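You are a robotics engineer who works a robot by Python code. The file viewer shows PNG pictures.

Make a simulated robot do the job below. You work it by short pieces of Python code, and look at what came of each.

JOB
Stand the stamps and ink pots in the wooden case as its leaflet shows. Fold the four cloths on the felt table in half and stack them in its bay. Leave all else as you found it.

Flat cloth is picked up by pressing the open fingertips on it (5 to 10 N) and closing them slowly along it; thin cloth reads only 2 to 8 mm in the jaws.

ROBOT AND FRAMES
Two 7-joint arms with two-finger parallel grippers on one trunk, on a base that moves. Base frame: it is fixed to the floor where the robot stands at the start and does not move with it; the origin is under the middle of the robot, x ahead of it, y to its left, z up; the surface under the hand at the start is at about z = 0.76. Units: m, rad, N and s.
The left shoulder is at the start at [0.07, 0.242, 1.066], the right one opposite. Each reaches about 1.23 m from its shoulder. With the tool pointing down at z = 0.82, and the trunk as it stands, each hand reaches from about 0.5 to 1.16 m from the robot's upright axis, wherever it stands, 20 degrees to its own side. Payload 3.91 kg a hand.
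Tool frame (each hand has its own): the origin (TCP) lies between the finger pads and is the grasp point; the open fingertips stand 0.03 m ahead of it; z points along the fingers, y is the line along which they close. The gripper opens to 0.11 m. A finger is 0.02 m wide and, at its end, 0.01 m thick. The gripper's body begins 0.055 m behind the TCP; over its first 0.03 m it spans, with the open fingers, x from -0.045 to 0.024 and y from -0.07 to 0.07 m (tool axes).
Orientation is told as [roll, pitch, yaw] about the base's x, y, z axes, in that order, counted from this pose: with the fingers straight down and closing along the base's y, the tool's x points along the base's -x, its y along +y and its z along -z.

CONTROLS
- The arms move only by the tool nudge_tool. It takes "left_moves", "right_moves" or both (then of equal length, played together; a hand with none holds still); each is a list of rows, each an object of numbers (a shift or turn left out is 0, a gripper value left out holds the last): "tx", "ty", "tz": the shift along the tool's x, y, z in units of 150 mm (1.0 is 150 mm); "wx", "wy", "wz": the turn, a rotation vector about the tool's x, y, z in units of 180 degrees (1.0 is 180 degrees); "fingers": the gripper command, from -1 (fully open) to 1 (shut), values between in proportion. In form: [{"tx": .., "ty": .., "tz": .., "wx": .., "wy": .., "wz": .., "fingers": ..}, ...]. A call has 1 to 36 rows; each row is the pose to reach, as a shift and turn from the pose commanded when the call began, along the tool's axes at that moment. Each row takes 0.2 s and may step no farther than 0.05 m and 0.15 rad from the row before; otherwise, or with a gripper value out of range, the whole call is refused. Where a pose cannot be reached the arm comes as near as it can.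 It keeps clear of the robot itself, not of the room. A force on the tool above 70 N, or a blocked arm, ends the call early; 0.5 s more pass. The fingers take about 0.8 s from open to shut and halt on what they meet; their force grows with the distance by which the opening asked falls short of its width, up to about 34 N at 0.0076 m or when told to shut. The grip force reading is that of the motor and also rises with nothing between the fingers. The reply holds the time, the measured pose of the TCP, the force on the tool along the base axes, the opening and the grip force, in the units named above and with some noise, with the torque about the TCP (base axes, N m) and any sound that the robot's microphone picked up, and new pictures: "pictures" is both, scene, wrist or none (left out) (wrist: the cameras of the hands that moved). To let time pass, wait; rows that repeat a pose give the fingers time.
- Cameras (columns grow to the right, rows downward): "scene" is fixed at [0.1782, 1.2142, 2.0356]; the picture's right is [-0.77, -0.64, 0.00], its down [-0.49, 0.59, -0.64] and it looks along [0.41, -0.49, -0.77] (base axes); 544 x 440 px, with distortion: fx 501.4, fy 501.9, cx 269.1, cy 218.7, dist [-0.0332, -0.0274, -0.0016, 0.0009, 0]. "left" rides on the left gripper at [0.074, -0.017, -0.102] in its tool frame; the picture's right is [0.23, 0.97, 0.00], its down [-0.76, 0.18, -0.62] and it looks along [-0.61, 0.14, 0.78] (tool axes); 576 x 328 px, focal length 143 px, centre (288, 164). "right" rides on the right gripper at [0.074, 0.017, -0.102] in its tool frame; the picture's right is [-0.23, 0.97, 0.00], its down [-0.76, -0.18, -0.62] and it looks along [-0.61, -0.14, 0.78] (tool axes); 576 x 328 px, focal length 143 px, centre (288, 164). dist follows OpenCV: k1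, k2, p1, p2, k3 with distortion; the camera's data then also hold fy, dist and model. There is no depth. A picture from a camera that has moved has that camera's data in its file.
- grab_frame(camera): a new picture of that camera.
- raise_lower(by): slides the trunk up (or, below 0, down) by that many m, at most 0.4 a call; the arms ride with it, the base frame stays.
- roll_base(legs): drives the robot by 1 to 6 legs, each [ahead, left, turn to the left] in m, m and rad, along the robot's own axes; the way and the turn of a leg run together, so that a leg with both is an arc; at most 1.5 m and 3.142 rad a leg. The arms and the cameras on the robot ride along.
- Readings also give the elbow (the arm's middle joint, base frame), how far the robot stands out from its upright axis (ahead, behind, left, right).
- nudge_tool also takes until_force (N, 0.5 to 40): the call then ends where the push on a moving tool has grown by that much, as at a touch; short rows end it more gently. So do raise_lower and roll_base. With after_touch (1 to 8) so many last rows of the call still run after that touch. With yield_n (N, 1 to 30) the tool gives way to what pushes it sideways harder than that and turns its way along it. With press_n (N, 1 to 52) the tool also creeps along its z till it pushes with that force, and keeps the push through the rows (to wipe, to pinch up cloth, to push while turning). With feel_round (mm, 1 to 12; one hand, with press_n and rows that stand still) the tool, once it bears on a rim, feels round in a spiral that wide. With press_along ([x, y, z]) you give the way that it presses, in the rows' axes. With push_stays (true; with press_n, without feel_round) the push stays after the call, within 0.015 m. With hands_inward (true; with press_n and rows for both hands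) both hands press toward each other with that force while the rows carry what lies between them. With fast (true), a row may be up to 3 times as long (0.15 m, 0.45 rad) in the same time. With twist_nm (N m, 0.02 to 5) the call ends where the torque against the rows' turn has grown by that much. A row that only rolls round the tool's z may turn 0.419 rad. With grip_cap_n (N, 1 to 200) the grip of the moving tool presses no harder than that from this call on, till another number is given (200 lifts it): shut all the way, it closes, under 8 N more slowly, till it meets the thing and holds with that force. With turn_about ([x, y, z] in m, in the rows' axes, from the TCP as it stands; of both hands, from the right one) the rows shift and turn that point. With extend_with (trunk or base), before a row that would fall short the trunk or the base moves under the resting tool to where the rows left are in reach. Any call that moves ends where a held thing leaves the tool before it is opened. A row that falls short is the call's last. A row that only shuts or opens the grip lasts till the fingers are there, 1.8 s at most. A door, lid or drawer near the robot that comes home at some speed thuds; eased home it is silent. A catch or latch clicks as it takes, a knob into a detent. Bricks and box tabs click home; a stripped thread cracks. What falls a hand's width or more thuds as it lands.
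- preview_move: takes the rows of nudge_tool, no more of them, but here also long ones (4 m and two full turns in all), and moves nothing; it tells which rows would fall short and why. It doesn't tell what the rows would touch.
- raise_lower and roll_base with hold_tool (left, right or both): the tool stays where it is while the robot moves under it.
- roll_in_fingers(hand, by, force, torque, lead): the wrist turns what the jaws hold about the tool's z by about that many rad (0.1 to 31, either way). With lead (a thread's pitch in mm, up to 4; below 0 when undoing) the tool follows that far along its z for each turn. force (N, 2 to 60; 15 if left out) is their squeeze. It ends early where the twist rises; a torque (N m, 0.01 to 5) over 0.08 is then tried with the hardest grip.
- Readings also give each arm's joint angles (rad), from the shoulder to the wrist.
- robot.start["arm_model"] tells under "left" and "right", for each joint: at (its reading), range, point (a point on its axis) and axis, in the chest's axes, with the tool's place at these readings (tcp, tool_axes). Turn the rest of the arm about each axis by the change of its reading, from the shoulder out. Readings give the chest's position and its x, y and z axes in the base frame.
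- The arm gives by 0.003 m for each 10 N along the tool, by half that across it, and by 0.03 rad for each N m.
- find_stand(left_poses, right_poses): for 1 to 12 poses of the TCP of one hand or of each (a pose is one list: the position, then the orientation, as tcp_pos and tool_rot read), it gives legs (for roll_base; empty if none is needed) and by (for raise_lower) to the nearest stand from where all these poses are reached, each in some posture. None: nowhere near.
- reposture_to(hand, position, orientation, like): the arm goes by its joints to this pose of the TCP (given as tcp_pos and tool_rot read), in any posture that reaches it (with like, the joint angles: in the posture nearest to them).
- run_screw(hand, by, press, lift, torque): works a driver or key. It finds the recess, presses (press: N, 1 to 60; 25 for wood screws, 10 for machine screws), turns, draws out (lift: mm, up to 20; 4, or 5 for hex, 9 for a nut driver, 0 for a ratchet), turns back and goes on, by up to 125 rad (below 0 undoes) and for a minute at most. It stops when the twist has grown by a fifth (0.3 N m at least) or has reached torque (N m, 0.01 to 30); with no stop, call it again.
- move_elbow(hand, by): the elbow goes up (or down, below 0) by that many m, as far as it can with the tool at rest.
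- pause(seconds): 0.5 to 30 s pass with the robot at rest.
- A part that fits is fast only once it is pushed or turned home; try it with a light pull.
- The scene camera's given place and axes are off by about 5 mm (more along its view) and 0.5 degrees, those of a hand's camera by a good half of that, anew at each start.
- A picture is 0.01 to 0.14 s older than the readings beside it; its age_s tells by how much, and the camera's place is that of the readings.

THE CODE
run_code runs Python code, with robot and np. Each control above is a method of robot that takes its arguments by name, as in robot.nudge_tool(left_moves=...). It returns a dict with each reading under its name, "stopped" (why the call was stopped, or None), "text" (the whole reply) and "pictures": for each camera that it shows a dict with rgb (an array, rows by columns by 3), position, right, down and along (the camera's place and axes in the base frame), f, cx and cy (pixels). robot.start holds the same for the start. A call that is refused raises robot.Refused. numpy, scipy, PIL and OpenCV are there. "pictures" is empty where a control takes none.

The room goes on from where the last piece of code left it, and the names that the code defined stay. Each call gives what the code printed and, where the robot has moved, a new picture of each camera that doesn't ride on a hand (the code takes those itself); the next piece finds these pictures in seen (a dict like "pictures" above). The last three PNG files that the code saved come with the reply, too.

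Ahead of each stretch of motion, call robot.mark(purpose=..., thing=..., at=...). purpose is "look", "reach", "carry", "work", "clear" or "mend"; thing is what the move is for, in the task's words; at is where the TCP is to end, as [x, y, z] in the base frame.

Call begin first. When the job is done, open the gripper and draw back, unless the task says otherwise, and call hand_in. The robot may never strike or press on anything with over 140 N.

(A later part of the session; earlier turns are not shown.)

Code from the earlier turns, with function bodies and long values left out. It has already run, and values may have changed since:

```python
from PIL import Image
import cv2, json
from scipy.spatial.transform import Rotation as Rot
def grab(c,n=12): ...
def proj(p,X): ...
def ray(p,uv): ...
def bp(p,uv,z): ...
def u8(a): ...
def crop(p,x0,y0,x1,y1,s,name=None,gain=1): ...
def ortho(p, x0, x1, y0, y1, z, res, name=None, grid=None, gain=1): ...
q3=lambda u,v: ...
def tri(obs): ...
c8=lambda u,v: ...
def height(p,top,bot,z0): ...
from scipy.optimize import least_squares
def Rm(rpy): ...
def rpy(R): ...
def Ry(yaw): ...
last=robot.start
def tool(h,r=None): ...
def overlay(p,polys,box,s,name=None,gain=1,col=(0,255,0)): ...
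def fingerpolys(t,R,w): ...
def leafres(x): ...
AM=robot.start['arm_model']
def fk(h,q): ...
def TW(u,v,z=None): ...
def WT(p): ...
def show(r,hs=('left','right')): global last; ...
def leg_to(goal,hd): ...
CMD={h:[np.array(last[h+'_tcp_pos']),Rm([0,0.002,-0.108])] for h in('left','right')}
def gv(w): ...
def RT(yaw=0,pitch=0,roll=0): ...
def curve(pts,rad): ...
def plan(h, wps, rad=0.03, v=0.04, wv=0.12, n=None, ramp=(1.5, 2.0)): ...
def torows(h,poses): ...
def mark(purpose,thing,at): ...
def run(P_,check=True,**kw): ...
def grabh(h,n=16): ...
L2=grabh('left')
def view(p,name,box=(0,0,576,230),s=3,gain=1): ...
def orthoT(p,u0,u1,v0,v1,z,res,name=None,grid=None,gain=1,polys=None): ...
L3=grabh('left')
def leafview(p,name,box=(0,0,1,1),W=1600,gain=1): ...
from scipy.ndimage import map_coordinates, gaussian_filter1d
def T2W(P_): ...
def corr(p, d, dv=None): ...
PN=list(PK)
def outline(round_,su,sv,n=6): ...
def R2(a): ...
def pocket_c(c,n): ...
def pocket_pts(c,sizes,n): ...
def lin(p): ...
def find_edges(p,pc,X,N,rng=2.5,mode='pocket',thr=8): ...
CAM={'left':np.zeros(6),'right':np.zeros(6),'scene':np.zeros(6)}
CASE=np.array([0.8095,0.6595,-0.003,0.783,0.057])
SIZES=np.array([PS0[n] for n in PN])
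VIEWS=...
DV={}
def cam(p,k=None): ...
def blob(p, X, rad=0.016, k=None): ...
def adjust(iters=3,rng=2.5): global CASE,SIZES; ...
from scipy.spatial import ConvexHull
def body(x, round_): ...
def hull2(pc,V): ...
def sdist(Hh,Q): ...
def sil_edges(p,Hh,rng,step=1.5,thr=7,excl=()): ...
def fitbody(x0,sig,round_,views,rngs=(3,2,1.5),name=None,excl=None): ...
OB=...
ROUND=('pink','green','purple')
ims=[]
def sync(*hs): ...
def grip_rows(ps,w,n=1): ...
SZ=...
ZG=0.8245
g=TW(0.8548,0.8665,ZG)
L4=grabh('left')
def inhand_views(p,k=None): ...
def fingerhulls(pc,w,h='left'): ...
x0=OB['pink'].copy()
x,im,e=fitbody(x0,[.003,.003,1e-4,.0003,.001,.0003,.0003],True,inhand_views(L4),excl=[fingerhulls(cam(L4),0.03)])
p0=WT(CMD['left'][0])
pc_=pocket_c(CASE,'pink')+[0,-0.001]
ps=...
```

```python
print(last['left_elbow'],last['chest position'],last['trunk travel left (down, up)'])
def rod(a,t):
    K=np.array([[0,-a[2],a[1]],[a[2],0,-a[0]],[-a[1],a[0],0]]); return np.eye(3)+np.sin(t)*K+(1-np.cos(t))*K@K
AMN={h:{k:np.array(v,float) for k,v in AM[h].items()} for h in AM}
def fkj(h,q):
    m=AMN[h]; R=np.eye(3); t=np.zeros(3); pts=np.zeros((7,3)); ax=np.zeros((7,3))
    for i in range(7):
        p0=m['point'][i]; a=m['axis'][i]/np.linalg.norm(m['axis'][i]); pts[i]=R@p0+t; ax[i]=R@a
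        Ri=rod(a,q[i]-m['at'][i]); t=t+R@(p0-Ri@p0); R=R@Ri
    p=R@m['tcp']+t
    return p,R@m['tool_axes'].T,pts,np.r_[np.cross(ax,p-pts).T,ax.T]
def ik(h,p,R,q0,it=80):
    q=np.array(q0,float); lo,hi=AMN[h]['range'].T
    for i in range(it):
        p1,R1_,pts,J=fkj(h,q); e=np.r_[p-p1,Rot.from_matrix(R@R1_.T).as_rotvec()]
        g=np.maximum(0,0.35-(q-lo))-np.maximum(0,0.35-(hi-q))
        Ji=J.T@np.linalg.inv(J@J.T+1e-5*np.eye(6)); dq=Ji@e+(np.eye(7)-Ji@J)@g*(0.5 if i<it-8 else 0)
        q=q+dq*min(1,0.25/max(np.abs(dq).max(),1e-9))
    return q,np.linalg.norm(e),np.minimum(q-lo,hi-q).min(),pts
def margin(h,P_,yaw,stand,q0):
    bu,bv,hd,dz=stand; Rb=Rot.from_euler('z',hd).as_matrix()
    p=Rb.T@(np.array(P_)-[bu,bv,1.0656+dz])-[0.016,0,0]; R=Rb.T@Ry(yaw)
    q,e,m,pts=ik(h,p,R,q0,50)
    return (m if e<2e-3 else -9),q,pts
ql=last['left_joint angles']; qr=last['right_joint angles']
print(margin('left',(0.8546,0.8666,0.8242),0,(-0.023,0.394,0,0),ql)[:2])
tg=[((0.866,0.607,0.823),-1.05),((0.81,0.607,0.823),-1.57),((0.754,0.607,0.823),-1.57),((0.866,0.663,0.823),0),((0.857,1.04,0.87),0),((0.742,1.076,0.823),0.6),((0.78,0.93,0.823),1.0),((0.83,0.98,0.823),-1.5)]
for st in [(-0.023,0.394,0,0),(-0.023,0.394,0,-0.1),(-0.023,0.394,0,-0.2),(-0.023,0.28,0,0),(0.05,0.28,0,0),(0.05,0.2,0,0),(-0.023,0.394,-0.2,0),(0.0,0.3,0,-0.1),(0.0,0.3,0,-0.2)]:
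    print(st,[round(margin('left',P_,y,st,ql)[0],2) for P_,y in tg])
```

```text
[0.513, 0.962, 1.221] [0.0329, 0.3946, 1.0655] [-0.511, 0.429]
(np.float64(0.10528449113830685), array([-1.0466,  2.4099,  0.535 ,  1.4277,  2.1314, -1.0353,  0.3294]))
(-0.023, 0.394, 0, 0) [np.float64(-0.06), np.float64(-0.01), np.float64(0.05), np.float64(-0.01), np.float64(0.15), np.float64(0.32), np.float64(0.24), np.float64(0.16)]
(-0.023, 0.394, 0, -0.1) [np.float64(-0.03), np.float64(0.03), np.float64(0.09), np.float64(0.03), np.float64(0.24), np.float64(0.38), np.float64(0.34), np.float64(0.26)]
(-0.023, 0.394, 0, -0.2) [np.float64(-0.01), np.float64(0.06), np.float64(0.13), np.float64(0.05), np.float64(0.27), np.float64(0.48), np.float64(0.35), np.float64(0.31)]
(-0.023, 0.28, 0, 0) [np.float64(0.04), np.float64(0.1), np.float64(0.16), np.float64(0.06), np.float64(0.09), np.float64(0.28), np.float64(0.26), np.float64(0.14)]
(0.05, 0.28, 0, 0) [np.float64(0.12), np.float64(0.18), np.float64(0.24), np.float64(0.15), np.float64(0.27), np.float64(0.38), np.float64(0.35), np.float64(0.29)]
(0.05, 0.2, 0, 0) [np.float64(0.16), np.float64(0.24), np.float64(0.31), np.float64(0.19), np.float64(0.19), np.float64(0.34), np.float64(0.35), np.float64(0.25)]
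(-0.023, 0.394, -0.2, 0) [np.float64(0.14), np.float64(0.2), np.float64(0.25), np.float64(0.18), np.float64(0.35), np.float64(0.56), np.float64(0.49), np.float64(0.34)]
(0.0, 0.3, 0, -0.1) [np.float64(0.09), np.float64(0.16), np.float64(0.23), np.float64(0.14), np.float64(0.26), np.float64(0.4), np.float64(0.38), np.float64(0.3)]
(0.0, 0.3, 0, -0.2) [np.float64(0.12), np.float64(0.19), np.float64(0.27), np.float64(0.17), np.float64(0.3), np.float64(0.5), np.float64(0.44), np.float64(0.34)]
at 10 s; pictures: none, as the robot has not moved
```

```python
qn=[1.735,0.33,1.536,1.265,-1.689,-1.695,-0.948]
print('mirror test',fkj('left',[1.735,0.33,-1.536,1.265,1.689,-1.695,0.948])[0],fkj('left',qn)[0], fkj('left',[ql[0]+np.pi,np.pi-ql[1],ql[2]-np.pi]+ql[3:])[0],fkj('left',ql)[0])
qn=[1.735,0.33,-1.536,1.265,1.689,-1.695,0.948]
if fkj('left',qn)[0][0]<0.7 or abs(fkj('left',qn)[0][1])>0.1: print('check mirror')
tgs=dict(blue=(0.55,0.16,0.79),yellow=(0.55,0.457,0.79),green=(0.55,0.745,0.79),purple=(0.55,1.04,0.79),bayN=(0.76,0.425,0.95),bayF=(0.88,0.425,0.80))
def both(st,qL):
    o=[]
    for n,P_ in tgs.items():
        a=margin('left',np.array(P_)+[0,.09,0],-1.57,st,qL); b=margin('right',np.array(P_)-[0,.09,0],1.57,st,qr)
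        o.append('%s %.2f/%.2f'%(n,a[0],b[0]))
    return '  '.join(o)
for st in [(-0.023,0.394,-0.3,0),(0.05,0.394,-0.2,0),(0.05,0.25,0,0),(0.08,0.3,0,0),(0.08,0.5,0,0),(0.08,0.5,-0.3,0),(0.08,0.55,-0.4,0),(0.08,0.6,0,0),(0.08,0.4,0.2,0),(0.0,0.1,0,0)]:
    print(st,both(st,ql))
```

```text
mirror test [ 0.8989 -0.0011 -0.0263] [ 0.5844  0.9308 -0.0772] [ 0.8609  0.4684 -0.2208] [ 0.8609  0.4684 -0.2207]
(-0.023, 0.394, -0.3, 0) blue -0.13/0.41  yellow 0.10/0.51  green 0.22/0.14  purple 0.21/-0.50  bayN 0.34/0.37  bayF 0.11/0.41
(0.05, 0.394, -0.2, 0) blue -0.26/0.19  yellow -0.00/0.30  green 0.11/0.23  purple 0.21/-0.34  bayN 0.28/0.36  bayF 0.10/0.51
(0.05, 0.25, 0, 0) blue -0.19/0.09  yellow 0.09/0.37  green 0.34/0.17  purple 0.36/-0.60  bayN 0.24/0.37  bayF 0.04/0.52
(0.08, 0.3, 0, 0) blue -0.29/0.02  yellow 0.02/0.25  green 0.23/0.25  purple 0.34/-0.35  bayN 0.21/0.36  bayF 0.02/0.52
(0.08, 0.5, 0, 0) blue -0.64/0.10  yellow -0.11/0.05  green 0.04/0.38  purple 0.35/0.08  bayN -0.11/0.35  bayF -0.23/0.52
(0.08, 0.5, -0.3, 0) blue -0.36/0.24  yellow -0.05/0.21  green -0.07/0.32  purple 0.15/-0.22  bayN 0.24/0.36  bayF 0.09/0.51
(0.08, 0.55, -0.4, 0) blue -0.34/0.34  yellow -0.05/0.24  green -0.13/0.33  purple 0.12/-0.21  bayN 0.27/0.36  bayF 0.13/0.51
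(0.08, 0.6, 0, 0) blue -0.81/0.21  yellow -0.30/0.02  green 0.02/0.23  purple 0.22/0.26  bayN -0.27/0.35  bayF -0.38/0.53
(0.08, 0.4, 0.2, 0) blue -0.65/-0.05  yellow -0.10/0.02  green 0.20/0.45  purple 0.39/0.11  bayN -0.17/0.35  bayF -0.33/0.52
(0.0, 0.1, 0, 0) blue 0.08/0.28  yellow 0.28/0.43  green 0.44/-0.12  purple 0.35/-9.00  bayN 0.34/0.38  bayF 0.06/0.36
at 10 s; pictures: none, as the robot has not moved
```

```python
sync('left')
p0=WT(CMD['left'][0]); pc_=pocket_c(CASE,'pink')+[0,-0.001]
TH=-0.21
b=WT(np.r_[last['robot x, y, heading'][:2],0])[:2]; Pp=b+R2(-TH)@(pc_-b); print(b,Pp)
mark('carry','pink ink pot',TW(*pc_,ZG))
ps=plan('left',[(TW(p0[0],p0[1],0.888),RT(-0.1),None),(TW(*Pp,0.888),RT(-0.7),None)],rad=0.025,v=0.035)
r=run({'left':ps})
r=robot.roll_base(legs=[[0,0,TH]]); show(r); sync('left','right')
ps=plan('left',[(TW(*pc_,0.853),RT(-1.0),None)],v=0.018)
r=run({'left':ps})
L5=grabh('left')
crop(L5,0,0,576,328,3,'left.png');
VIEWS['L5']=(L5,'left',['purple','green','orange','teal','black','red','yellow','blue'])
adjust(3,3)
def pocket_polys(ns=PN):
    out=[]
    for n in ns:
        x=np.r_[pocket_c(CASE,n),CASE[2],SIZES[PN.index(n)],CASE[3],CASE[3]]; V=body(x,n in ROUND); V=V[:len(V)//2]; out.append(np.r_[V,V[:1]])
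    return out
overlay(cam(L5,'L5'),pocket_polys(),(150,0,450,200),5,'ov.png');
```

```text
[-0.0229  0.3931] [0.8022 0.7868]
t 12.5 stopped None
  left T [0.8018 0.7863 0.8882] rot [0.0, 0.002, -0.812] F [-0.3, -0.2, -0.3] w 0.0306 gf 16.7 q [-1.005, 2.293, 0.791, 1.66, 1.913, -1.218, -0.096]
   err mm [-0.3437 -0.4556  0.2   ] rot [ 0.0014  0.0014 -0.004 ]
   ["left joints allow a turn about the tool's z of: [2.793, -3.316]"]
t 14.1 stopped None
  left T [0.8665 0.6033 0.8884] rot [0.002, 0.004, -1.023] F [-0.2, 0.1, -0.4] w 0.0306 gf 16.7 q [-1.005, 2.293, 0.791, 1.66, 1.915, -1.218, -0.094]
  right T [0.8724 0.201  1.024 ] rot [-0.002, 0.002, -0.321] F [-0.3, -0.1, -0.2] w 0.1102 gf 0.0 q [1.738, 0.333, -1.534, 1.276, 1.689, -1.696, 0.955]
t 16.0 stopped None
  left T [0.8662 0.6057 0.8524] rot [0.004, 0.0, -1.107] F [-0.3, 0.3, -0.7] w 0.0306 gf 16.7 q [-1.011, 2.321, 0.719, 1.662, 1.925, -1.136, -0.183]
   err mm [ 0.067 -0.431 -0.6  ] rot [ 0.0018 -0.0036  0.001 ]
   ["left joints allow a turn about the tool's z of: [2.793, -3.316]"]
{'L2': (172, 0.18), 'L3': (103, 0.32), 'R1': (36, 0.2), 'S0': (161, 0.1), 'L4': (72, 0.16), 'L5': (113, 0.16), 'pts': 0.12}
cam {'left': array([ 0.8, -1.2,  1.6, -2. , -1.4, -4.9]), 'right': array([-0.3,  1.2, -6. ,  0.2,  0.6,  2.6]), 'scene': array([ 0.4,  1.9,  5.8,  2.2, -3.2,  2. ])} sd [0.9 1.5 2.2 1.3 2.3 2.8]
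case [ 0.8088  0.6644 -0.0042  0.7869  0.056 ] sd [0.001  0.0008 0.0034 0.0028 0.0002]
{'purple': [34.3, 35.0], 'green': [34.2, 35.0], 'pink': [34.1, 35.0], 'orange': [22.3, 22.2], 'teal': [38.3, 24.3], 'black': [16.2, 36.1], 'red': [28.3, 28.1], 'yellow': [36.3, 36.2], 'blue': [22.2, 40.1]}
{'orange': [0.8049, 0.8078, 0.812], 'blue': [0.8053, 0.8681, 0.8116], 'red': [0.779, 0.9318, 0.8128], 'black': [0.8294, 0.982, 0.8128], 'teal': [0.7394, 1.0072, 0.8127], 'yellow': [0.7399, 1.0758, 0.813]}
at 16 s; pictures: scene, left.png, ov.png
```

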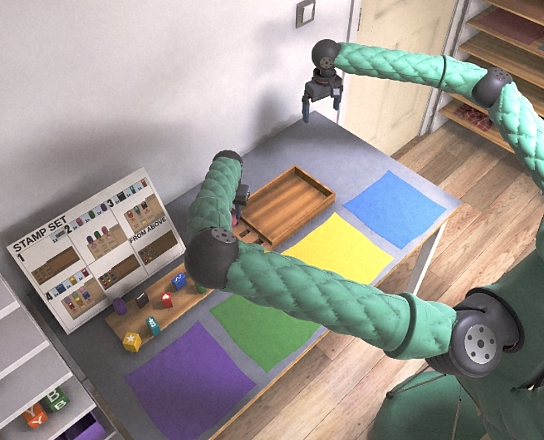

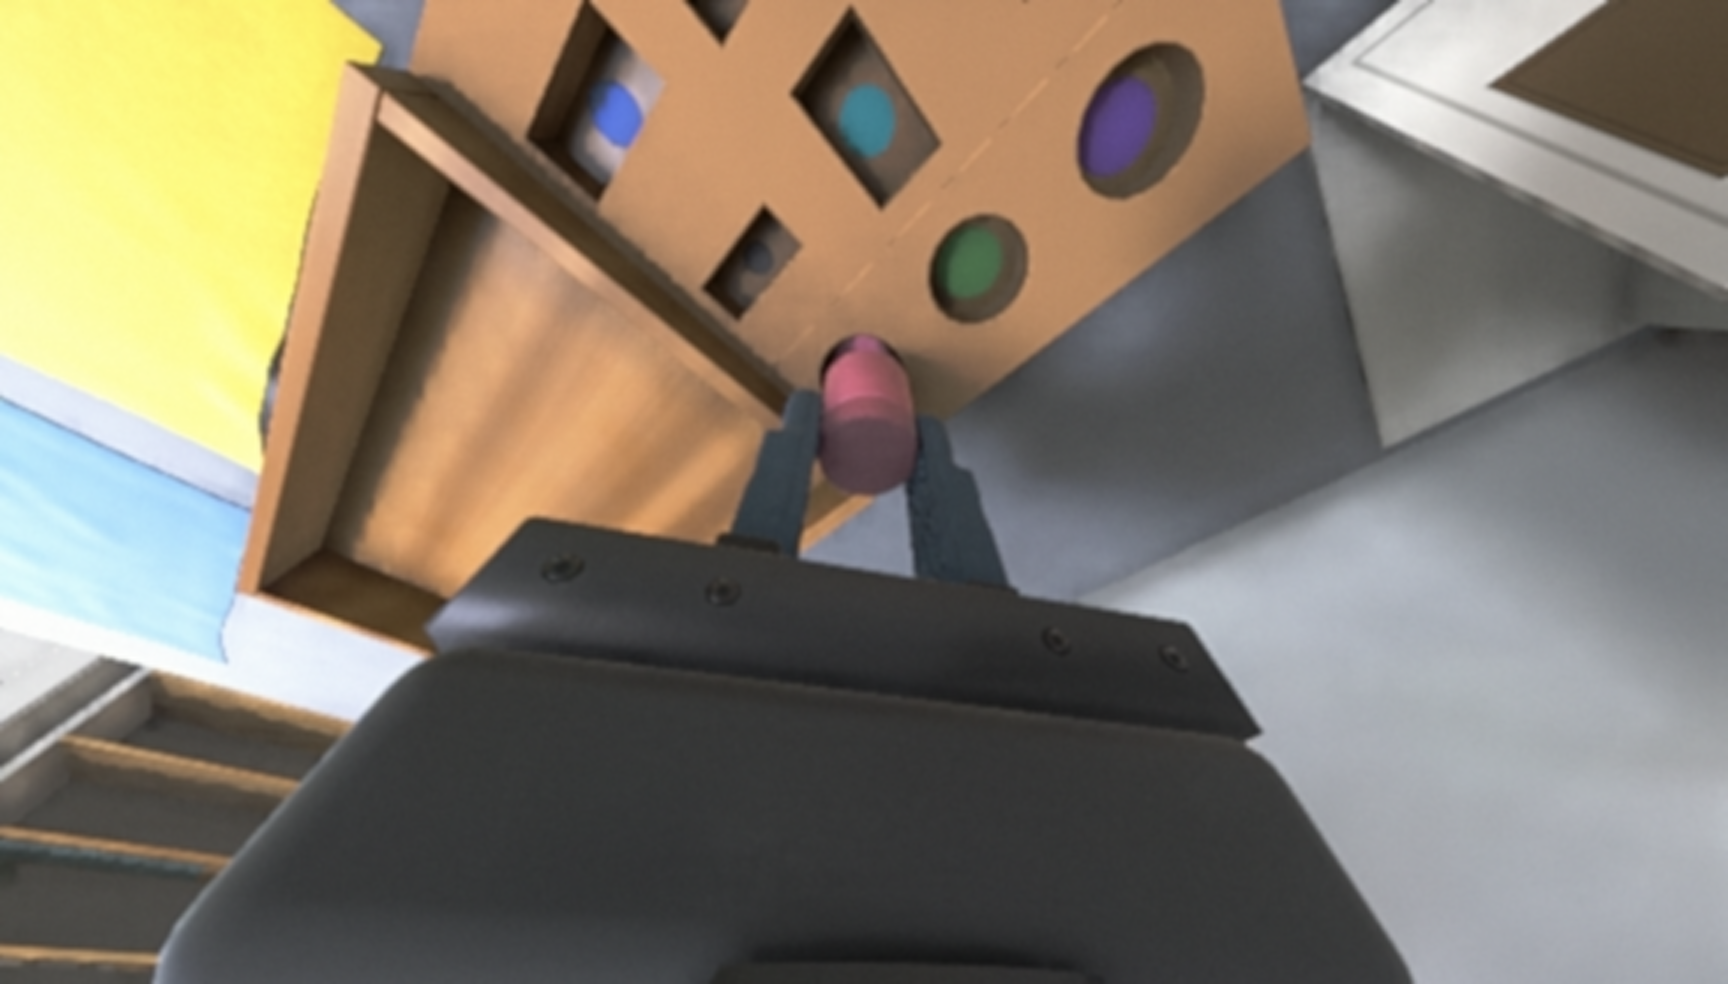

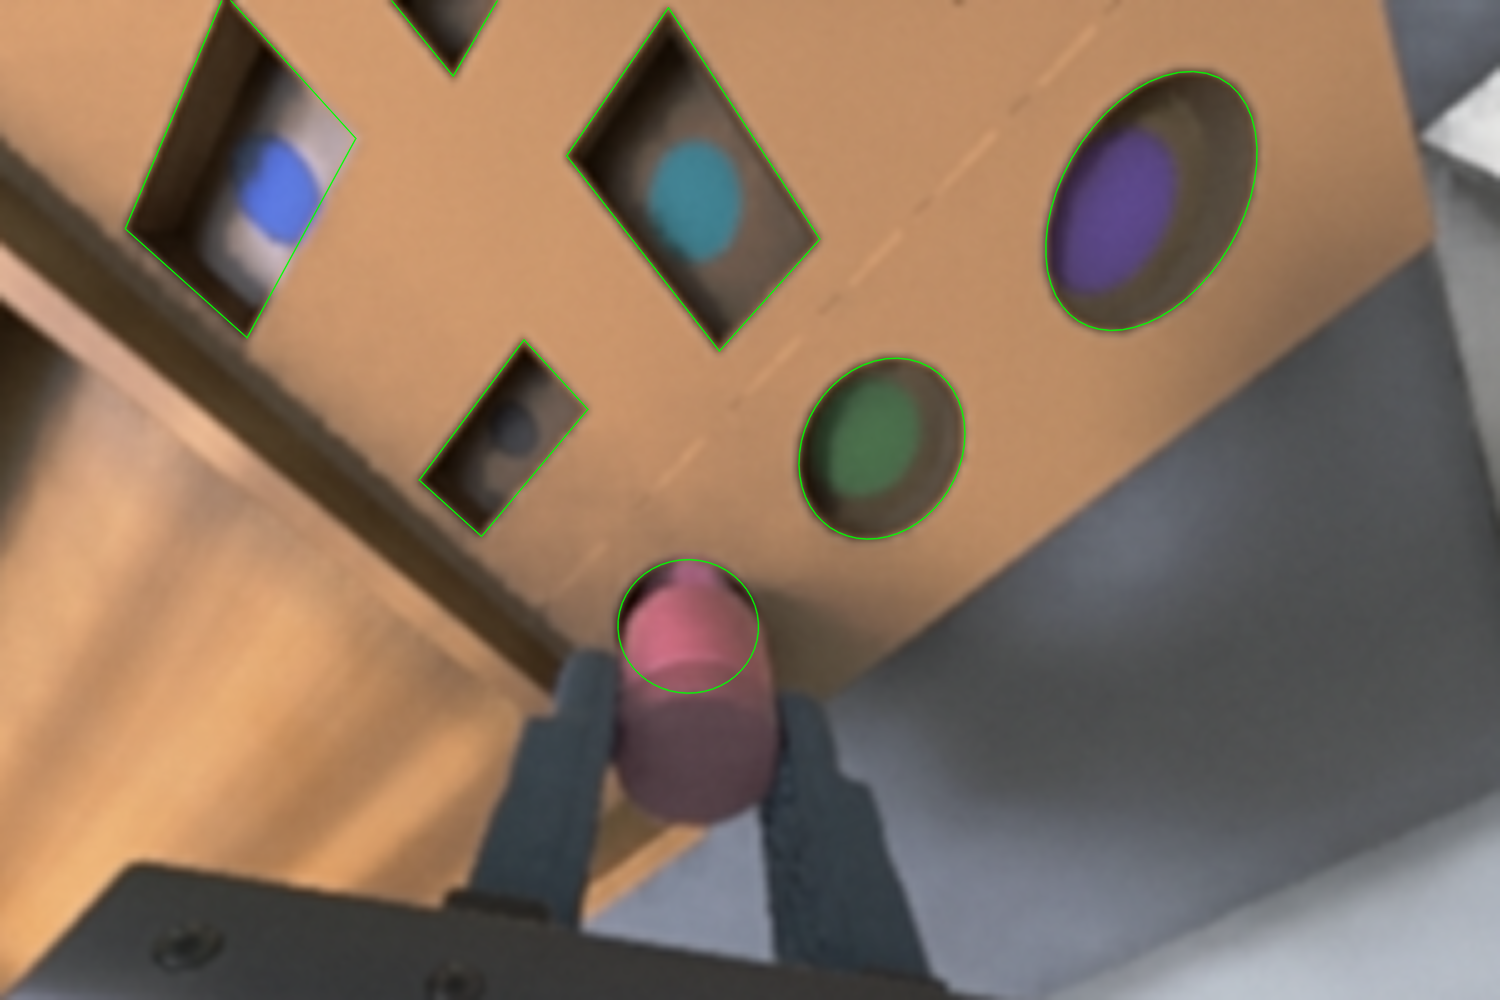

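```python
for n in OB:
    x0=OB[n].copy(); x0[5]=0.769; x0[6]=0.8125 if n not in ROUND else 0.8145
    vs=[(L2,cam(L2,'L2')),(L3,cam(L3,'L3'))]+([(L4,cam(L4,'L4'))] if n!='pink' else [])
    x,im,e=fitbody(x0,[.003,.003,.1 if n not in ROUND else 1e-4,.001,.001,.002,.002 if n!='black' else .0002],n in ROUND,vs,rngs=(2,1.3,1))
    OB[n]=x; print(n,x,round(e,2))
def inhand(n,p,k,zb,zt,yaw=0,name='fit.png',x0uv=None,rngs=(2.5,1.5,1.2)):
    t=WT(tool('left')[0]); pc=cam(p,k)
    x0=np.r_[t[:2] if x0uv is None else x0uv,yaw,SZ[n][0]-.0003,SZ[n][1]-.0003,zb,zt]
    x,im,e=fitbody(x0,[.003,.003,1e-4 if n in ROUND else .02,.0004,.0004,.0003,.0003],n in ROUND,[(p,pc)],rngs=rngs,excl=[fingerhulls(pc,last['left_width']+0.001)])
    if name: Image.fromarray(cv2.resize(im,None,fx=2,fy=2)).save(name)
    return x,e
t=WT(tool('left')[0]); dz=t[2]-0.8242
x,e=inhand('pink',L5,'L5',0.7685+dz,OB['pink'][6]+dz)
print('in hand',x,e,'tcp',t,'pocket',pocket_c(CASE,'pink'),DV['L5'])
```

```text
pink [0.853  0.8667 0.     0.0315 0.032  0.7679 0.8143] 0.19
green [0.7532 0.8305 0.     0.0317 0.032  0.7659 0.8125] 0.1
purple [ 0.8553  1.0397 -0.      0.0306  0.032   0.7687  0.816 ] 0.17
orange [ 0.805   0.8078 -0.1442  0.0192  0.0195  0.7667  0.8116] 0.1
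blue [0.8049 0.8678 0.0768 0.0192 0.0373 0.7698 0.8125] 0.1
red [ 0.7806  0.9314 -0.5337  0.0252  0.0249  0.7688  0.8114] 0.1
black [0.8294 0.9815 0.1339 0.0128 0.0319 0.77   0.8108] 0.11
teal [ 0.7397  1.0083 -0.1629  0.0356  0.02    0.7682  0.812 ] 0.18
yellow [0.7406 1.0763 0.6159 0.033  0.0338 0.7687 0.8127] 0.11
in hand [0.866  0.6093 0.     0.0316 0.0317 0.7967 0.8425] 0.1823825971232064 tcp [0.8662 0.6057 0.8524] pocket [0.8646 0.6082] [ 0.      0.     -0.0009 -0.0005  0.0001 -0.0009]
at 16 s; pictures: fit.png
```

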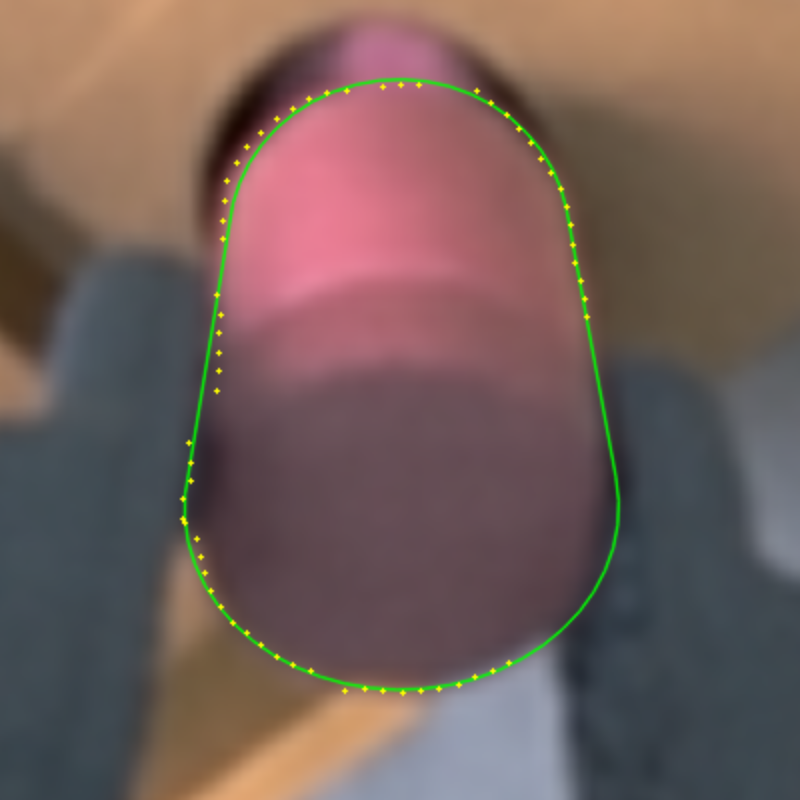

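```python
def insert(duv,depth,yaw_R=None,force=4,first=0.004):
    sync('left'); p0=CMD['left'][0]; R=CMD['left'][1] if yaw_R is None else yaw_R
    d=TW(duv[0],duv[1],0)
    zs=[first*0.4,first]+list(np.arange(first+0.005,depth,0.005))+[depth]
    ps=[(p0+d-[0,0,z],R,None) for z in zs]
    return run({'left':ps},until_force=force)
mark('carry','pink ink pot',TW(0.8647,0.6048,0.823))
r=insert((-0.0015,-0.0009),0.034,RT(-1.0))
print(r['left_moment'])
L6=grabh('left',8); crop(L6,190,40,390,200,6,'left.png');
```

```text
t 18.1 stopped stopped in row 8 (left hand): the force on the tool changed by as much as was asked; the commanded pose now lies on the row's line, as far along as the tool got
  left T [0.865  0.6047 0.8297] rot [-0.005, -0.002, -1.107] F [-0.3, -0.1, 0.4] w 0.0306 gf 16.6 q [-1.04, 2.327, 0.714, 1.658, 1.92, -1.108, -0.183]
   ["left joints allow a turn about the tool's z of: [2.793, -3.316]", "stopped in row 8 (left hand): the force on the tool changed by as much as was asked; the commanded pose now lies on the row's line, as far along as the tool got"]
[0.02, -0.11, 0.0]
at 18 s; pictures: scene, left.png
```

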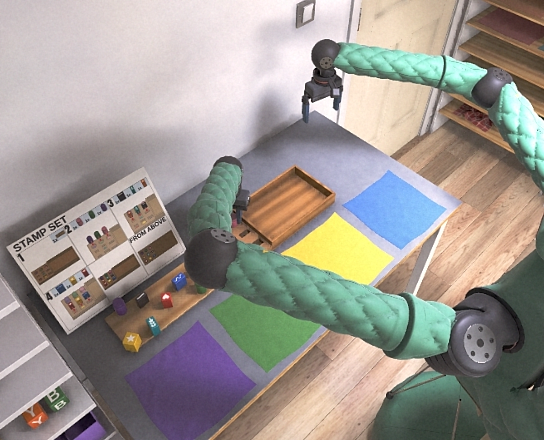

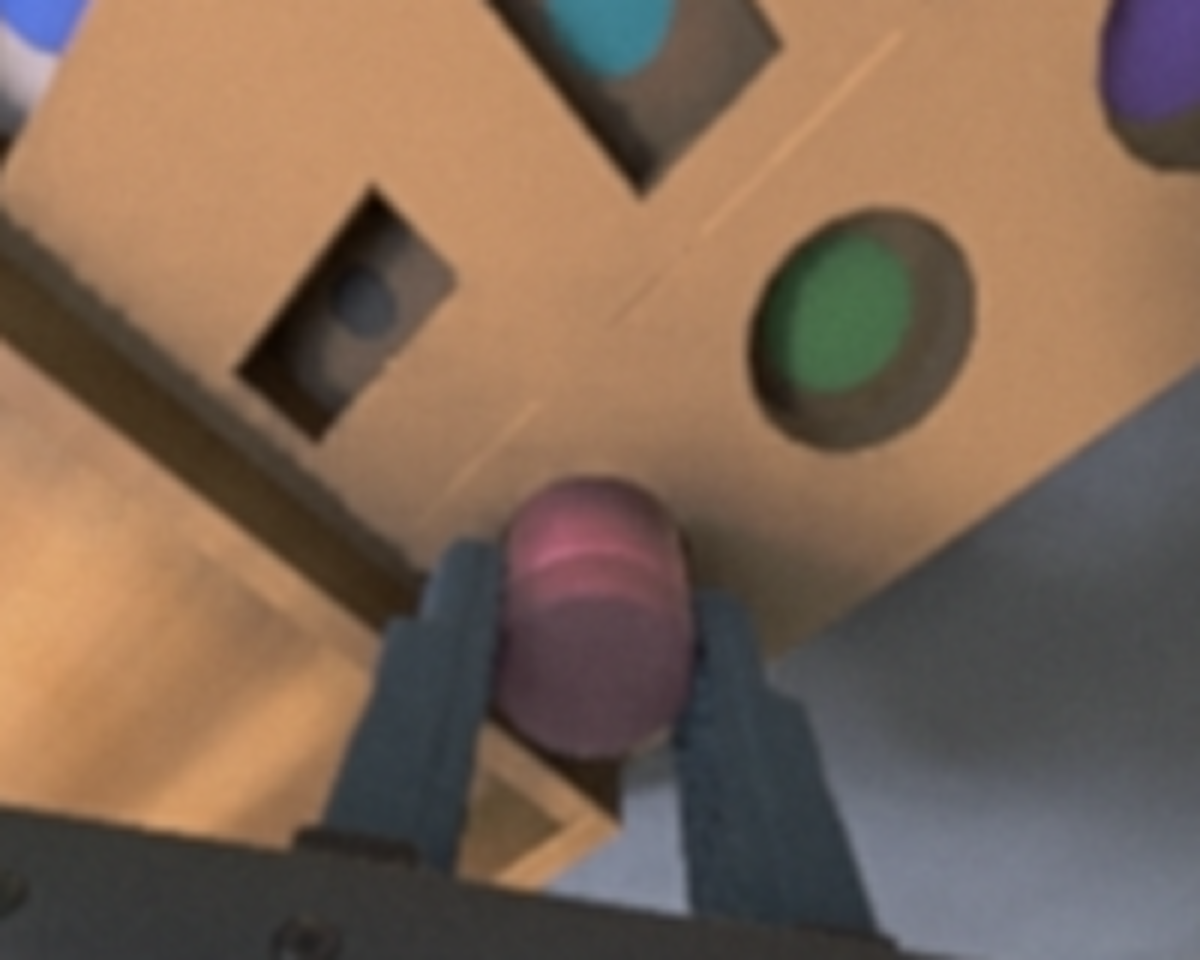

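```python
VIEWS['L6']=(L6,'left',['purple','green','teal','black'])
adjust(1,2)
c6=lambda u,v:((u+.5)/6-.5+190,(v+.5)/6-.5+40)
for p,k,n,uv in [(L5,'L5','teal',q3(866,120)),(L5,'L5','green',q3(967,263)),(L5,'L5','blue',q3(616,114)),(L5,'L5','purple',q3(1117,127)),(L6,'L6','green',c6(840,312)),(L6,'L6','black',c6(362,303))]:
    pc=cam(p,k); zs=np.linspace(0.75,0.79,401); c=pocket_c(CASE,n)
    e=np.linalg.norm(proj(pc,T2W(np.c_[np.tile(c,(401,1)),zs]))-np.array(uv),axis=1); print(n,zs[e.argmin()],e.min())
t=WT(tool('left')[0]); dz=t[2]-0.8242
x,e=inhand('pink',L6,'L6',0.787,OB['pink'][6]+dz); print(x,t,pocket_c(CASE,'pink'))
```

```text
{'L2': (172, 0.19), 'L3': (102, 0.15), 'R1': (36, 0.22), 'S0': (161, 0.1), 'L4': (72, 0.15), 'L5': (113, 0.14), 'L6': (90, 0.18), 'pts': 0.12}
cam {'left': array([ 0.8, -1.4,  1.3, -2.5, -2. , -5.1]), 'right': array([-0.3,  1.3, -7. ,  0.1,  0.4,  2.5]), 'scene': array([ 0.5,  2.3,  7.1,  2.4, -3.3,  2. ])} sd [0.9 1.5 2.  1.3 2.3 2.8]
case [ 0.8084  0.6645 -0.0043  0.7876  0.0559] sd [0.001  0.0008 0.0034 0.0027 0.0002]
{'purple': [34.4, 35.0], 'green': [34.2, 35.0], 'pink': [34.1, 35.0], 'orange': [22.3, 22.1], 'teal': [38.3, 24.3], 'black': [16.1, 36.0], 'red': [28.2, 28.1], 'yellow': [36.2, 36.1], 'blue': [22.2, 40.0]}
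{'orange': [0.8045, 0.8077, 0.8125], 'blue': [0.8049, 0.8679, 0.8121], 'red': [0.7787, 0.9315, 0.8132], 'black': [0.829, 0.9817, 0.8132], 'teal': [0.7391, 1.0068, 0.813], 'yellow': [0.7396, 1.0753, 0.8133]}
teal 0.7798 0.4754541076569075
green 0.7694 0.564075363722699
blue 0.7723 0.04308143494233918
purple 0.7741 0.5021381080834922
green 0.7709 0.6784053962765231
black 0.7729 0.3630335601242634
[ 0.8629  0.6056 -0.      0.0259  0.0317  0.787   0.826 ] [0.865  0.6047 0.8297] [0.8641 0.6084]
at 18 s; pictures: fit.png
```

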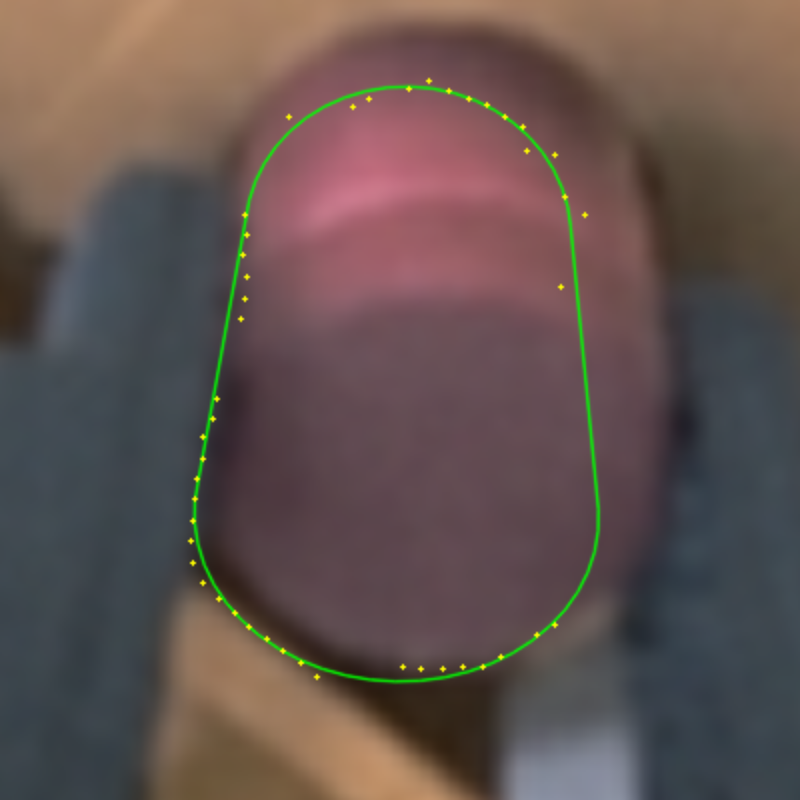

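```python
def release(n,w,toward=None,up=0.04):
    sync('left'); p0,R=CMD['left']
    top=p0+[0,0,up]
    mark('clear',n,top)
    ps=[(p0,R,w)]+[(p0+[0,0,z*up],R,w) for z in(0.15,0.6,1.0)]
    return run({'left':ps})
def pick(n,uv,yaw,w_open,w_grip,zt=0.88,zg=ZG):
    sync('left'); p0=CMD['left'][0]; g=TW(*uv,zg)
    mark('reach',n,g)
    ps=plan('left',[(TW(*uv,zt),RT(yaw),w_open),(g,None,None)],rad=0.025,v=0.04,ramp=(1.5,3.5))
    return run({'left':grip_rows(ps,w_grip,1)})
def carry(n,uv,yaw,zh,zt=0.888):
    sync('left'); p0=WT(CMD['left'][0])
    mark('carry',n,TW(*uv,ZG+0.005))
    ps=plan('left',[(TW(p0[0],p0[1],zt),None,None),(TW(*uv,zt),RT(yaw),None),(TW(*uv,zh),None,None)],rad=0.025,v=0.038,ramp=(2,2.5))
    return run({'left':ps})
release('pink ink pot',0.044)
L7=grabh('left',8)
r=pick('green ink pot',OB['green'][:2]+[0,-0.0005],-0.5,0.052,0.027)
L8=grabh('left')
GZ=WT(tool('left')[0])[2]
x,e=inhand('green',L8,None,0.7685,0.8143); print(x,e,WT(tool('left')[0]))
crop(L7,190,20,390,180,5,'l7.png'); crop(L8,0,0,576,230,3,'left.png');
```

```text
t 20.1 stopped None
  left T [0.8642 0.605  0.8695] rot [-0.007, -0.002, -1.106] F [-0.2, 0.1, -0.2] w 0.0436 gf 0.1 q [-0.99, 2.318, 0.723, 1.663, 1.948, -1.157, -0.194]
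   err mm [-0.739   0.3222 -0.2   ] rot [-0.0009  0.0018  0.001 ]
   ["left joints allow a turn about the tool's z of: [2.793, -3.316]"]
t 23.6 stopped None
  left T [0.7538 0.8301 0.8246] rot [-0.002, -0.004, -0.607] F [0.0, -0.2, -0.2] w 0.0306 gf 16.5 q [-0.714, 1.874, 0.461, 1.861, 1.714, -1.234, 0.15]
   err mm [0.6326 0.1356 0.1   ] rot [-0.0039 -0.0021  0.001 ]
   ["left joints allow a turn about the tool's z of: [3.142, -3.316]"]
[ 0.7535  0.8322 -0.      0.0316  0.0317  0.7685  0.8143] 0.10574844812904155 [0.7538 0.8301 0.8246]
at 24 s; pictures: scene, fit.png, l7.png, left.png
```

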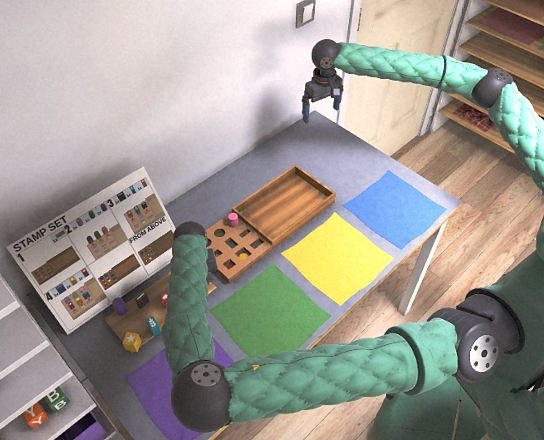

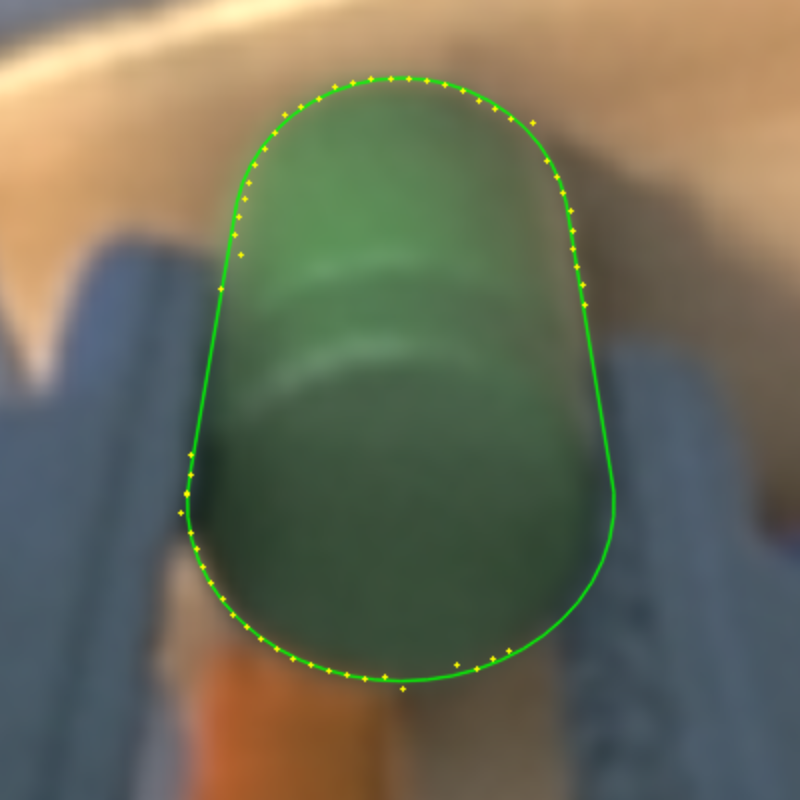

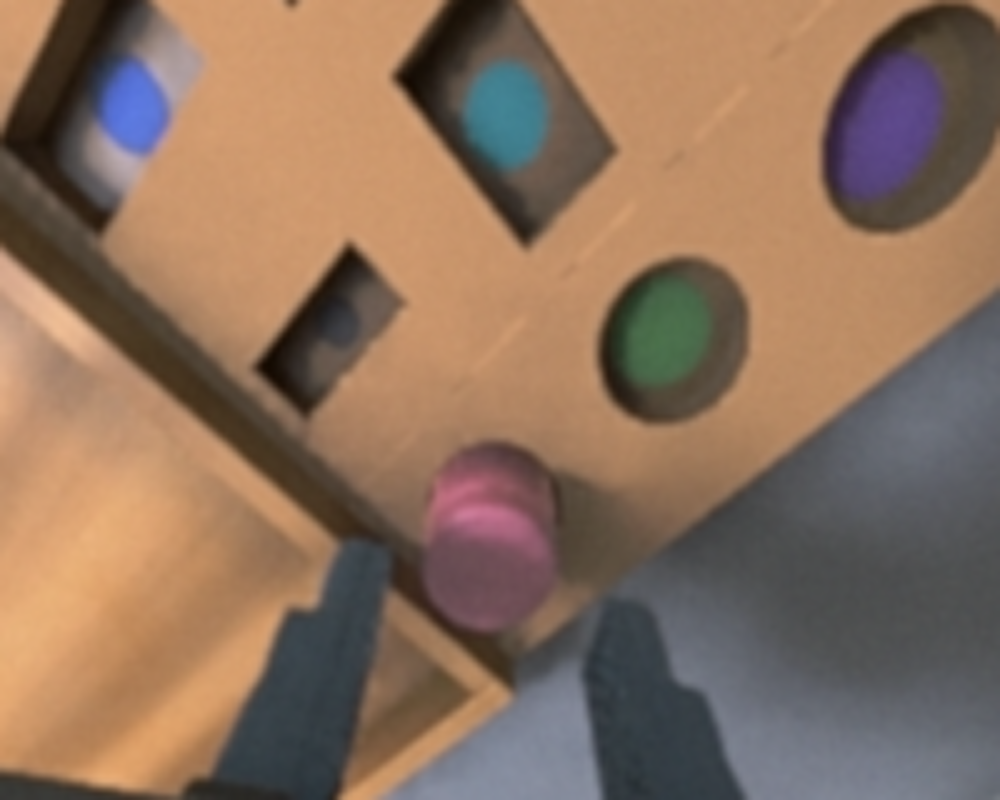

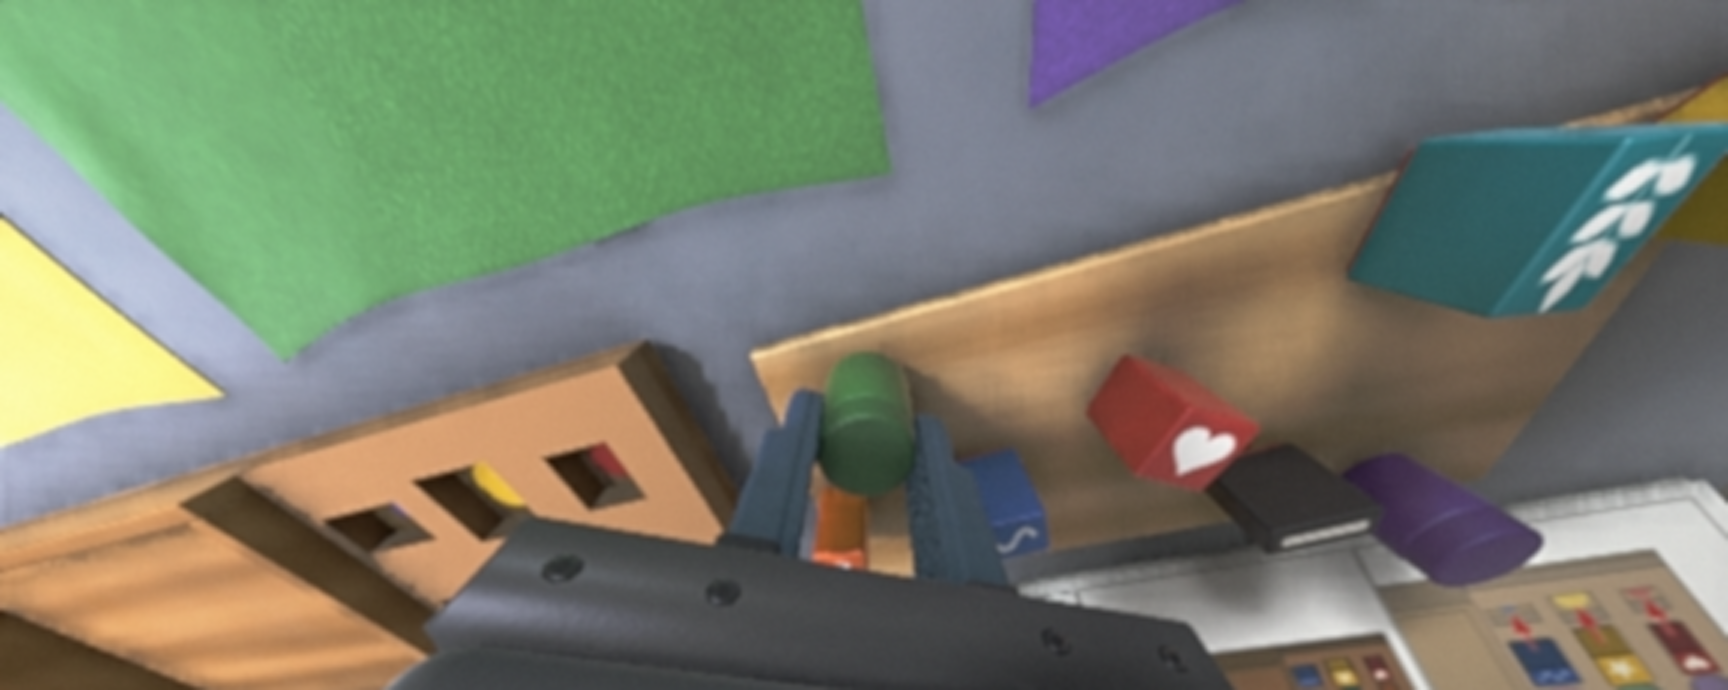

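```python
FREE=['purple','green','orange','teal','black','red','yellow','blue']
def relcam(p,ns):
    # the picture's own small pose error, from the free pockets
    dv=np.zeros(6)
    for rng in (3,2,1.5):
        pc=corr(p,CAM['left'],dv); D=[(pocket_pts(CASE,SIZES,n)[0],)+find_edges(p,pc,*pocket_pts(CASE,SIZES,n),rng=rng) for n in ns]
        f=lambda d:np.concatenate([((proj(corr(p,CAM['left'],d),X)-uv)*nn).sum(1)[ok]/0.3 for X,uv,nn,ok in D]+[d/np.r_[.002,.002,.0006,[.002]*3]])
        s=least_squares(f,dv,loss='cauchy',x_scale=0.001); dv=s.x
    print('  rel',np.round(dv*1000,2),'n',len(s.fun)-6,'rms px',round(0.3*np.median(np.abs(s.fun)),2))
    return dv
def measure(n,off,yaw=0,ns=None,H=None):
    global LH
    LH=grabh('left'); k='H'+n; DV[k]=relcam(LH,ns or [m for m in FREE if m!=n]); KEEP[k]=LH
    t=WT(tool('left')[0]); dz=t[2]-GZ+DV[k][2]
    x,e=inhand(n,LH,k,0.7685+dz,(0.8143 if n in ROUND else 0.8125)+dz,yaw=yaw,name=None,x0uv=t[:2]+off)
    pc=cam(LH,k); V=body(x,n in ROUND); Hh=hull2(pc,V)
    a=overlay(pc,pocket_polys(),(218,60,358,190),8,None,gain=1.15,col=(0,255,255))
    cv2.polylines(a,[np.round(((Hh-[218,60]+.5)*8-.5)*16).astype(np.int32)],True,(0,255,0),1,cv2.LINE_AA,4); Image.fromarray(a).save('ov.png')
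    d=pocket_c(CASE,n)-x[:2]; print('part',x,'res',round(e,2),'off from tcp mm',1000*(x[:2]-t[:2]),'NEED mm',1000*d,'yaw need',CASE[2]-x[2])
    return d,CASE[2]-x[2]
KEEP={}
off=x[:2]-WT(tool('left')[0])[:2]
r=carry('green ink pot',pocket_c(CASE,'green')-off,-0.5,0.852)
d,dy=measure('green',off)
```

```text
t 26.7 stopped None
  left T [0.8642 0.6622 0.851 ] rot [0.005, -0.002, -0.616] F [-0.2, 0.2, -0.5] w 0.0306 gf 17.1 q [-0.955, 2.271, 0.634, 1.663, 1.936, -1.121, 0.23]
   err mm [-0.5522  0.0219 -1.    ] rot [ 0.0029 -0.0045 -0.008 ]
   ["left joints allow a turn about the tool's z of: [3.142, -2.967]"]
  rel [-0.5   0.71 -0.49  1.05 -1.35  0.94] n 115 rms px 0.1
part [ 0.8626  0.6656 -0.      0.0318  0.0317  0.7944  0.8412] res 0.12 off from tcp mm [-1.583   3.3721] NEED mm [ 1.8005 -1.2705] yaw need -0.004316151581117623
at 27 s; pictures: scene, ov.png
```

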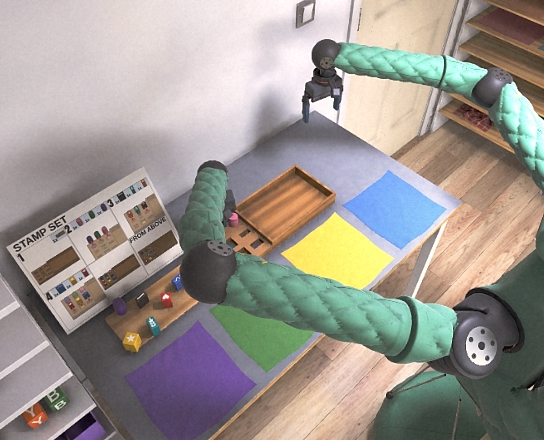

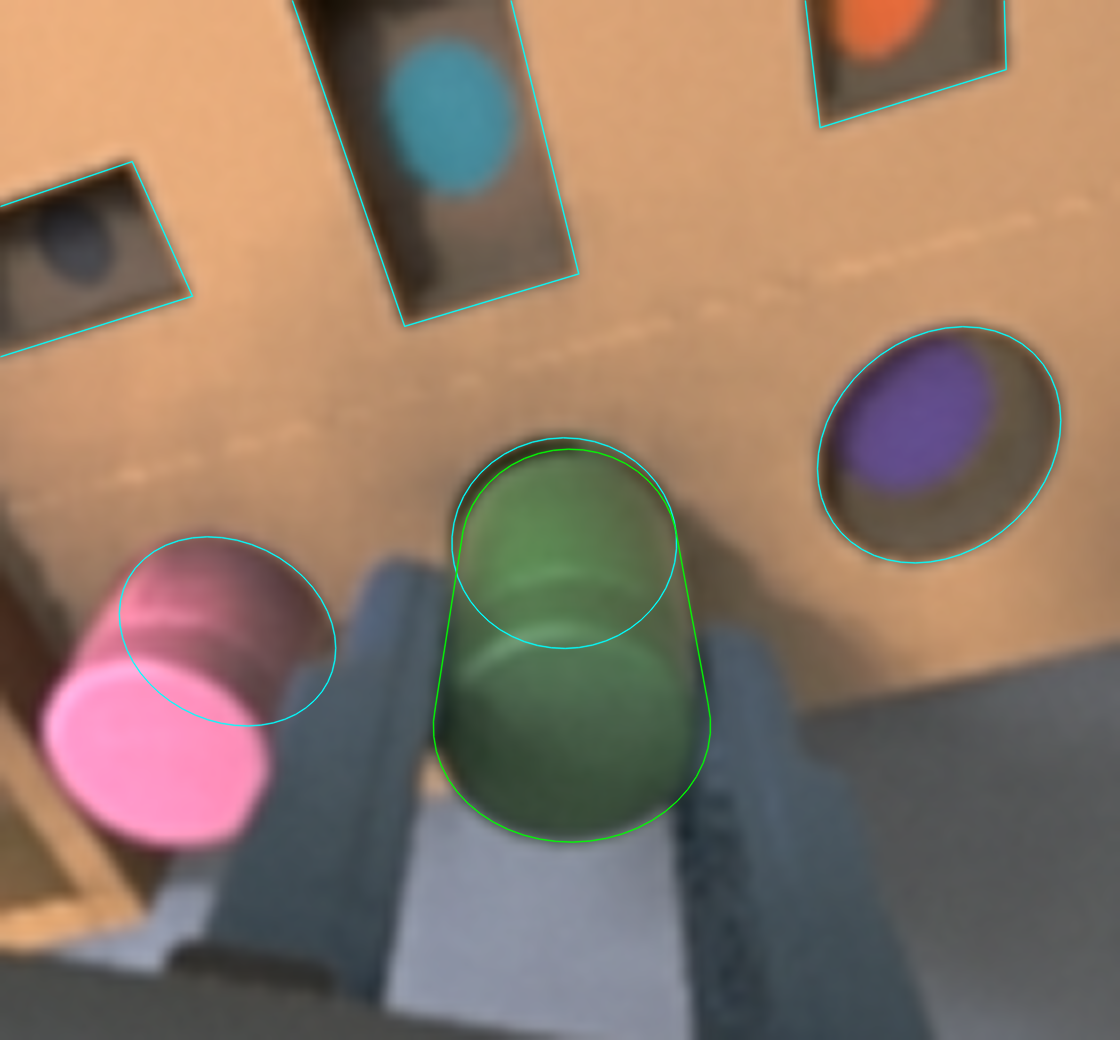

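```python
def seat(n,label,d,yaw,force=4):
    t=WT(tool('left')[0]); mark('carry',label,TW(t[0]+d[0],t[1]+d[1],GZ+0.004))
    r=insert(d,t[2]-GZ+0.004,RT(yaw),force=force)
    z=r['left_tcp_pos'][2]; print('  stop above grasp height mm',round(1000*(z-GZ),1),'moment',r['left_moment'])
    return z-GZ<0.0085
ok=seat('green','green ink pot',np.array([0.0015,-0.001]),-0.5)
if ok:
    release('green ink pot',0.042); FREE.remove('green')
    L9=grabh('left',8); crop(L9,190,20,390,180,5,'l7.png')
    r=pick('purple ink pot',OB['purple'][:2]+[-0.0003,-0.0008],-0.2,0.050,0.027)
    L10=grabh('left'); GZ=WT(tool('left')[0])[2]
    x,e=inhand('purple',L10,None,0.7685,0.8143); off=x[:2]-WT(tool('left')[0])[:2]; print(x,e,off)
    crop(L10,0,0,576,328,3,'left.png');
```

```text
t 28.7 stopped stopped in row 7 (left hand): the force on the tool changed by as much as was asked; the commanded pose now lies on the row's line, as far along as the tool got
  left T [0.8661 0.6613 0.8305] rot [0.004, 0.0, -0.607] F [0.0, 0.0, 0.4] w 0.0306 gf 16.1 q [-0.983, 2.278, 0.63, 1.655, 1.93, -1.093, 0.241]
   ["left joints allow a turn about the tool's z of: [3.142, -2.967]", "stopped in row 7 (left hand): the force on the tool changed by as much as was asked; the commanded pose now lies on the row's line, as far along as the tool got"]
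  stop above grasp height mm 5.9 moment [0.01, -0.06, 0.0]
t 30.2 stopped None
  left T [0.8661 0.6613 0.8709] rot [0.002, -0.002, -0.607] F [0.0, 0.4, -0.4] w 0.0418 gf 0.1 q [-0.93, 2.272, 0.637, 1.658, 1.955, -1.145, 0.229]
   err mm [0.  0.  0.4] rot [-0.0028 -0.0005 -0.    ]
   ["left joints allow a turn about the tool's z of: [3.142, -2.967]"]
t 34.5 stopped None
  left T [0.853  1.0388 0.8245] rot [-0.005, 0.009, -0.307] F [-0.2, -0.1, 0.1] w 0.0306 gf 16.7 q [-0.841, 1.909, 0.48, 1.351, 1.89, -1.25, -0.047]
   err mm [-2.0495 -0.1126  0.    ] rot [-0.002   0.0101  0.001 ]
   ["left joints allow a turn about the tool's z of: [2.967, -3.142]"]
[ 0.8549  1.0398 -0.      0.0318  0.0317  0.7685  0.8143] 0.09695792592681526 [0.0019 0.001 ]
at 34 s; pictures: scene, l7.png, fit.png, left.png
```

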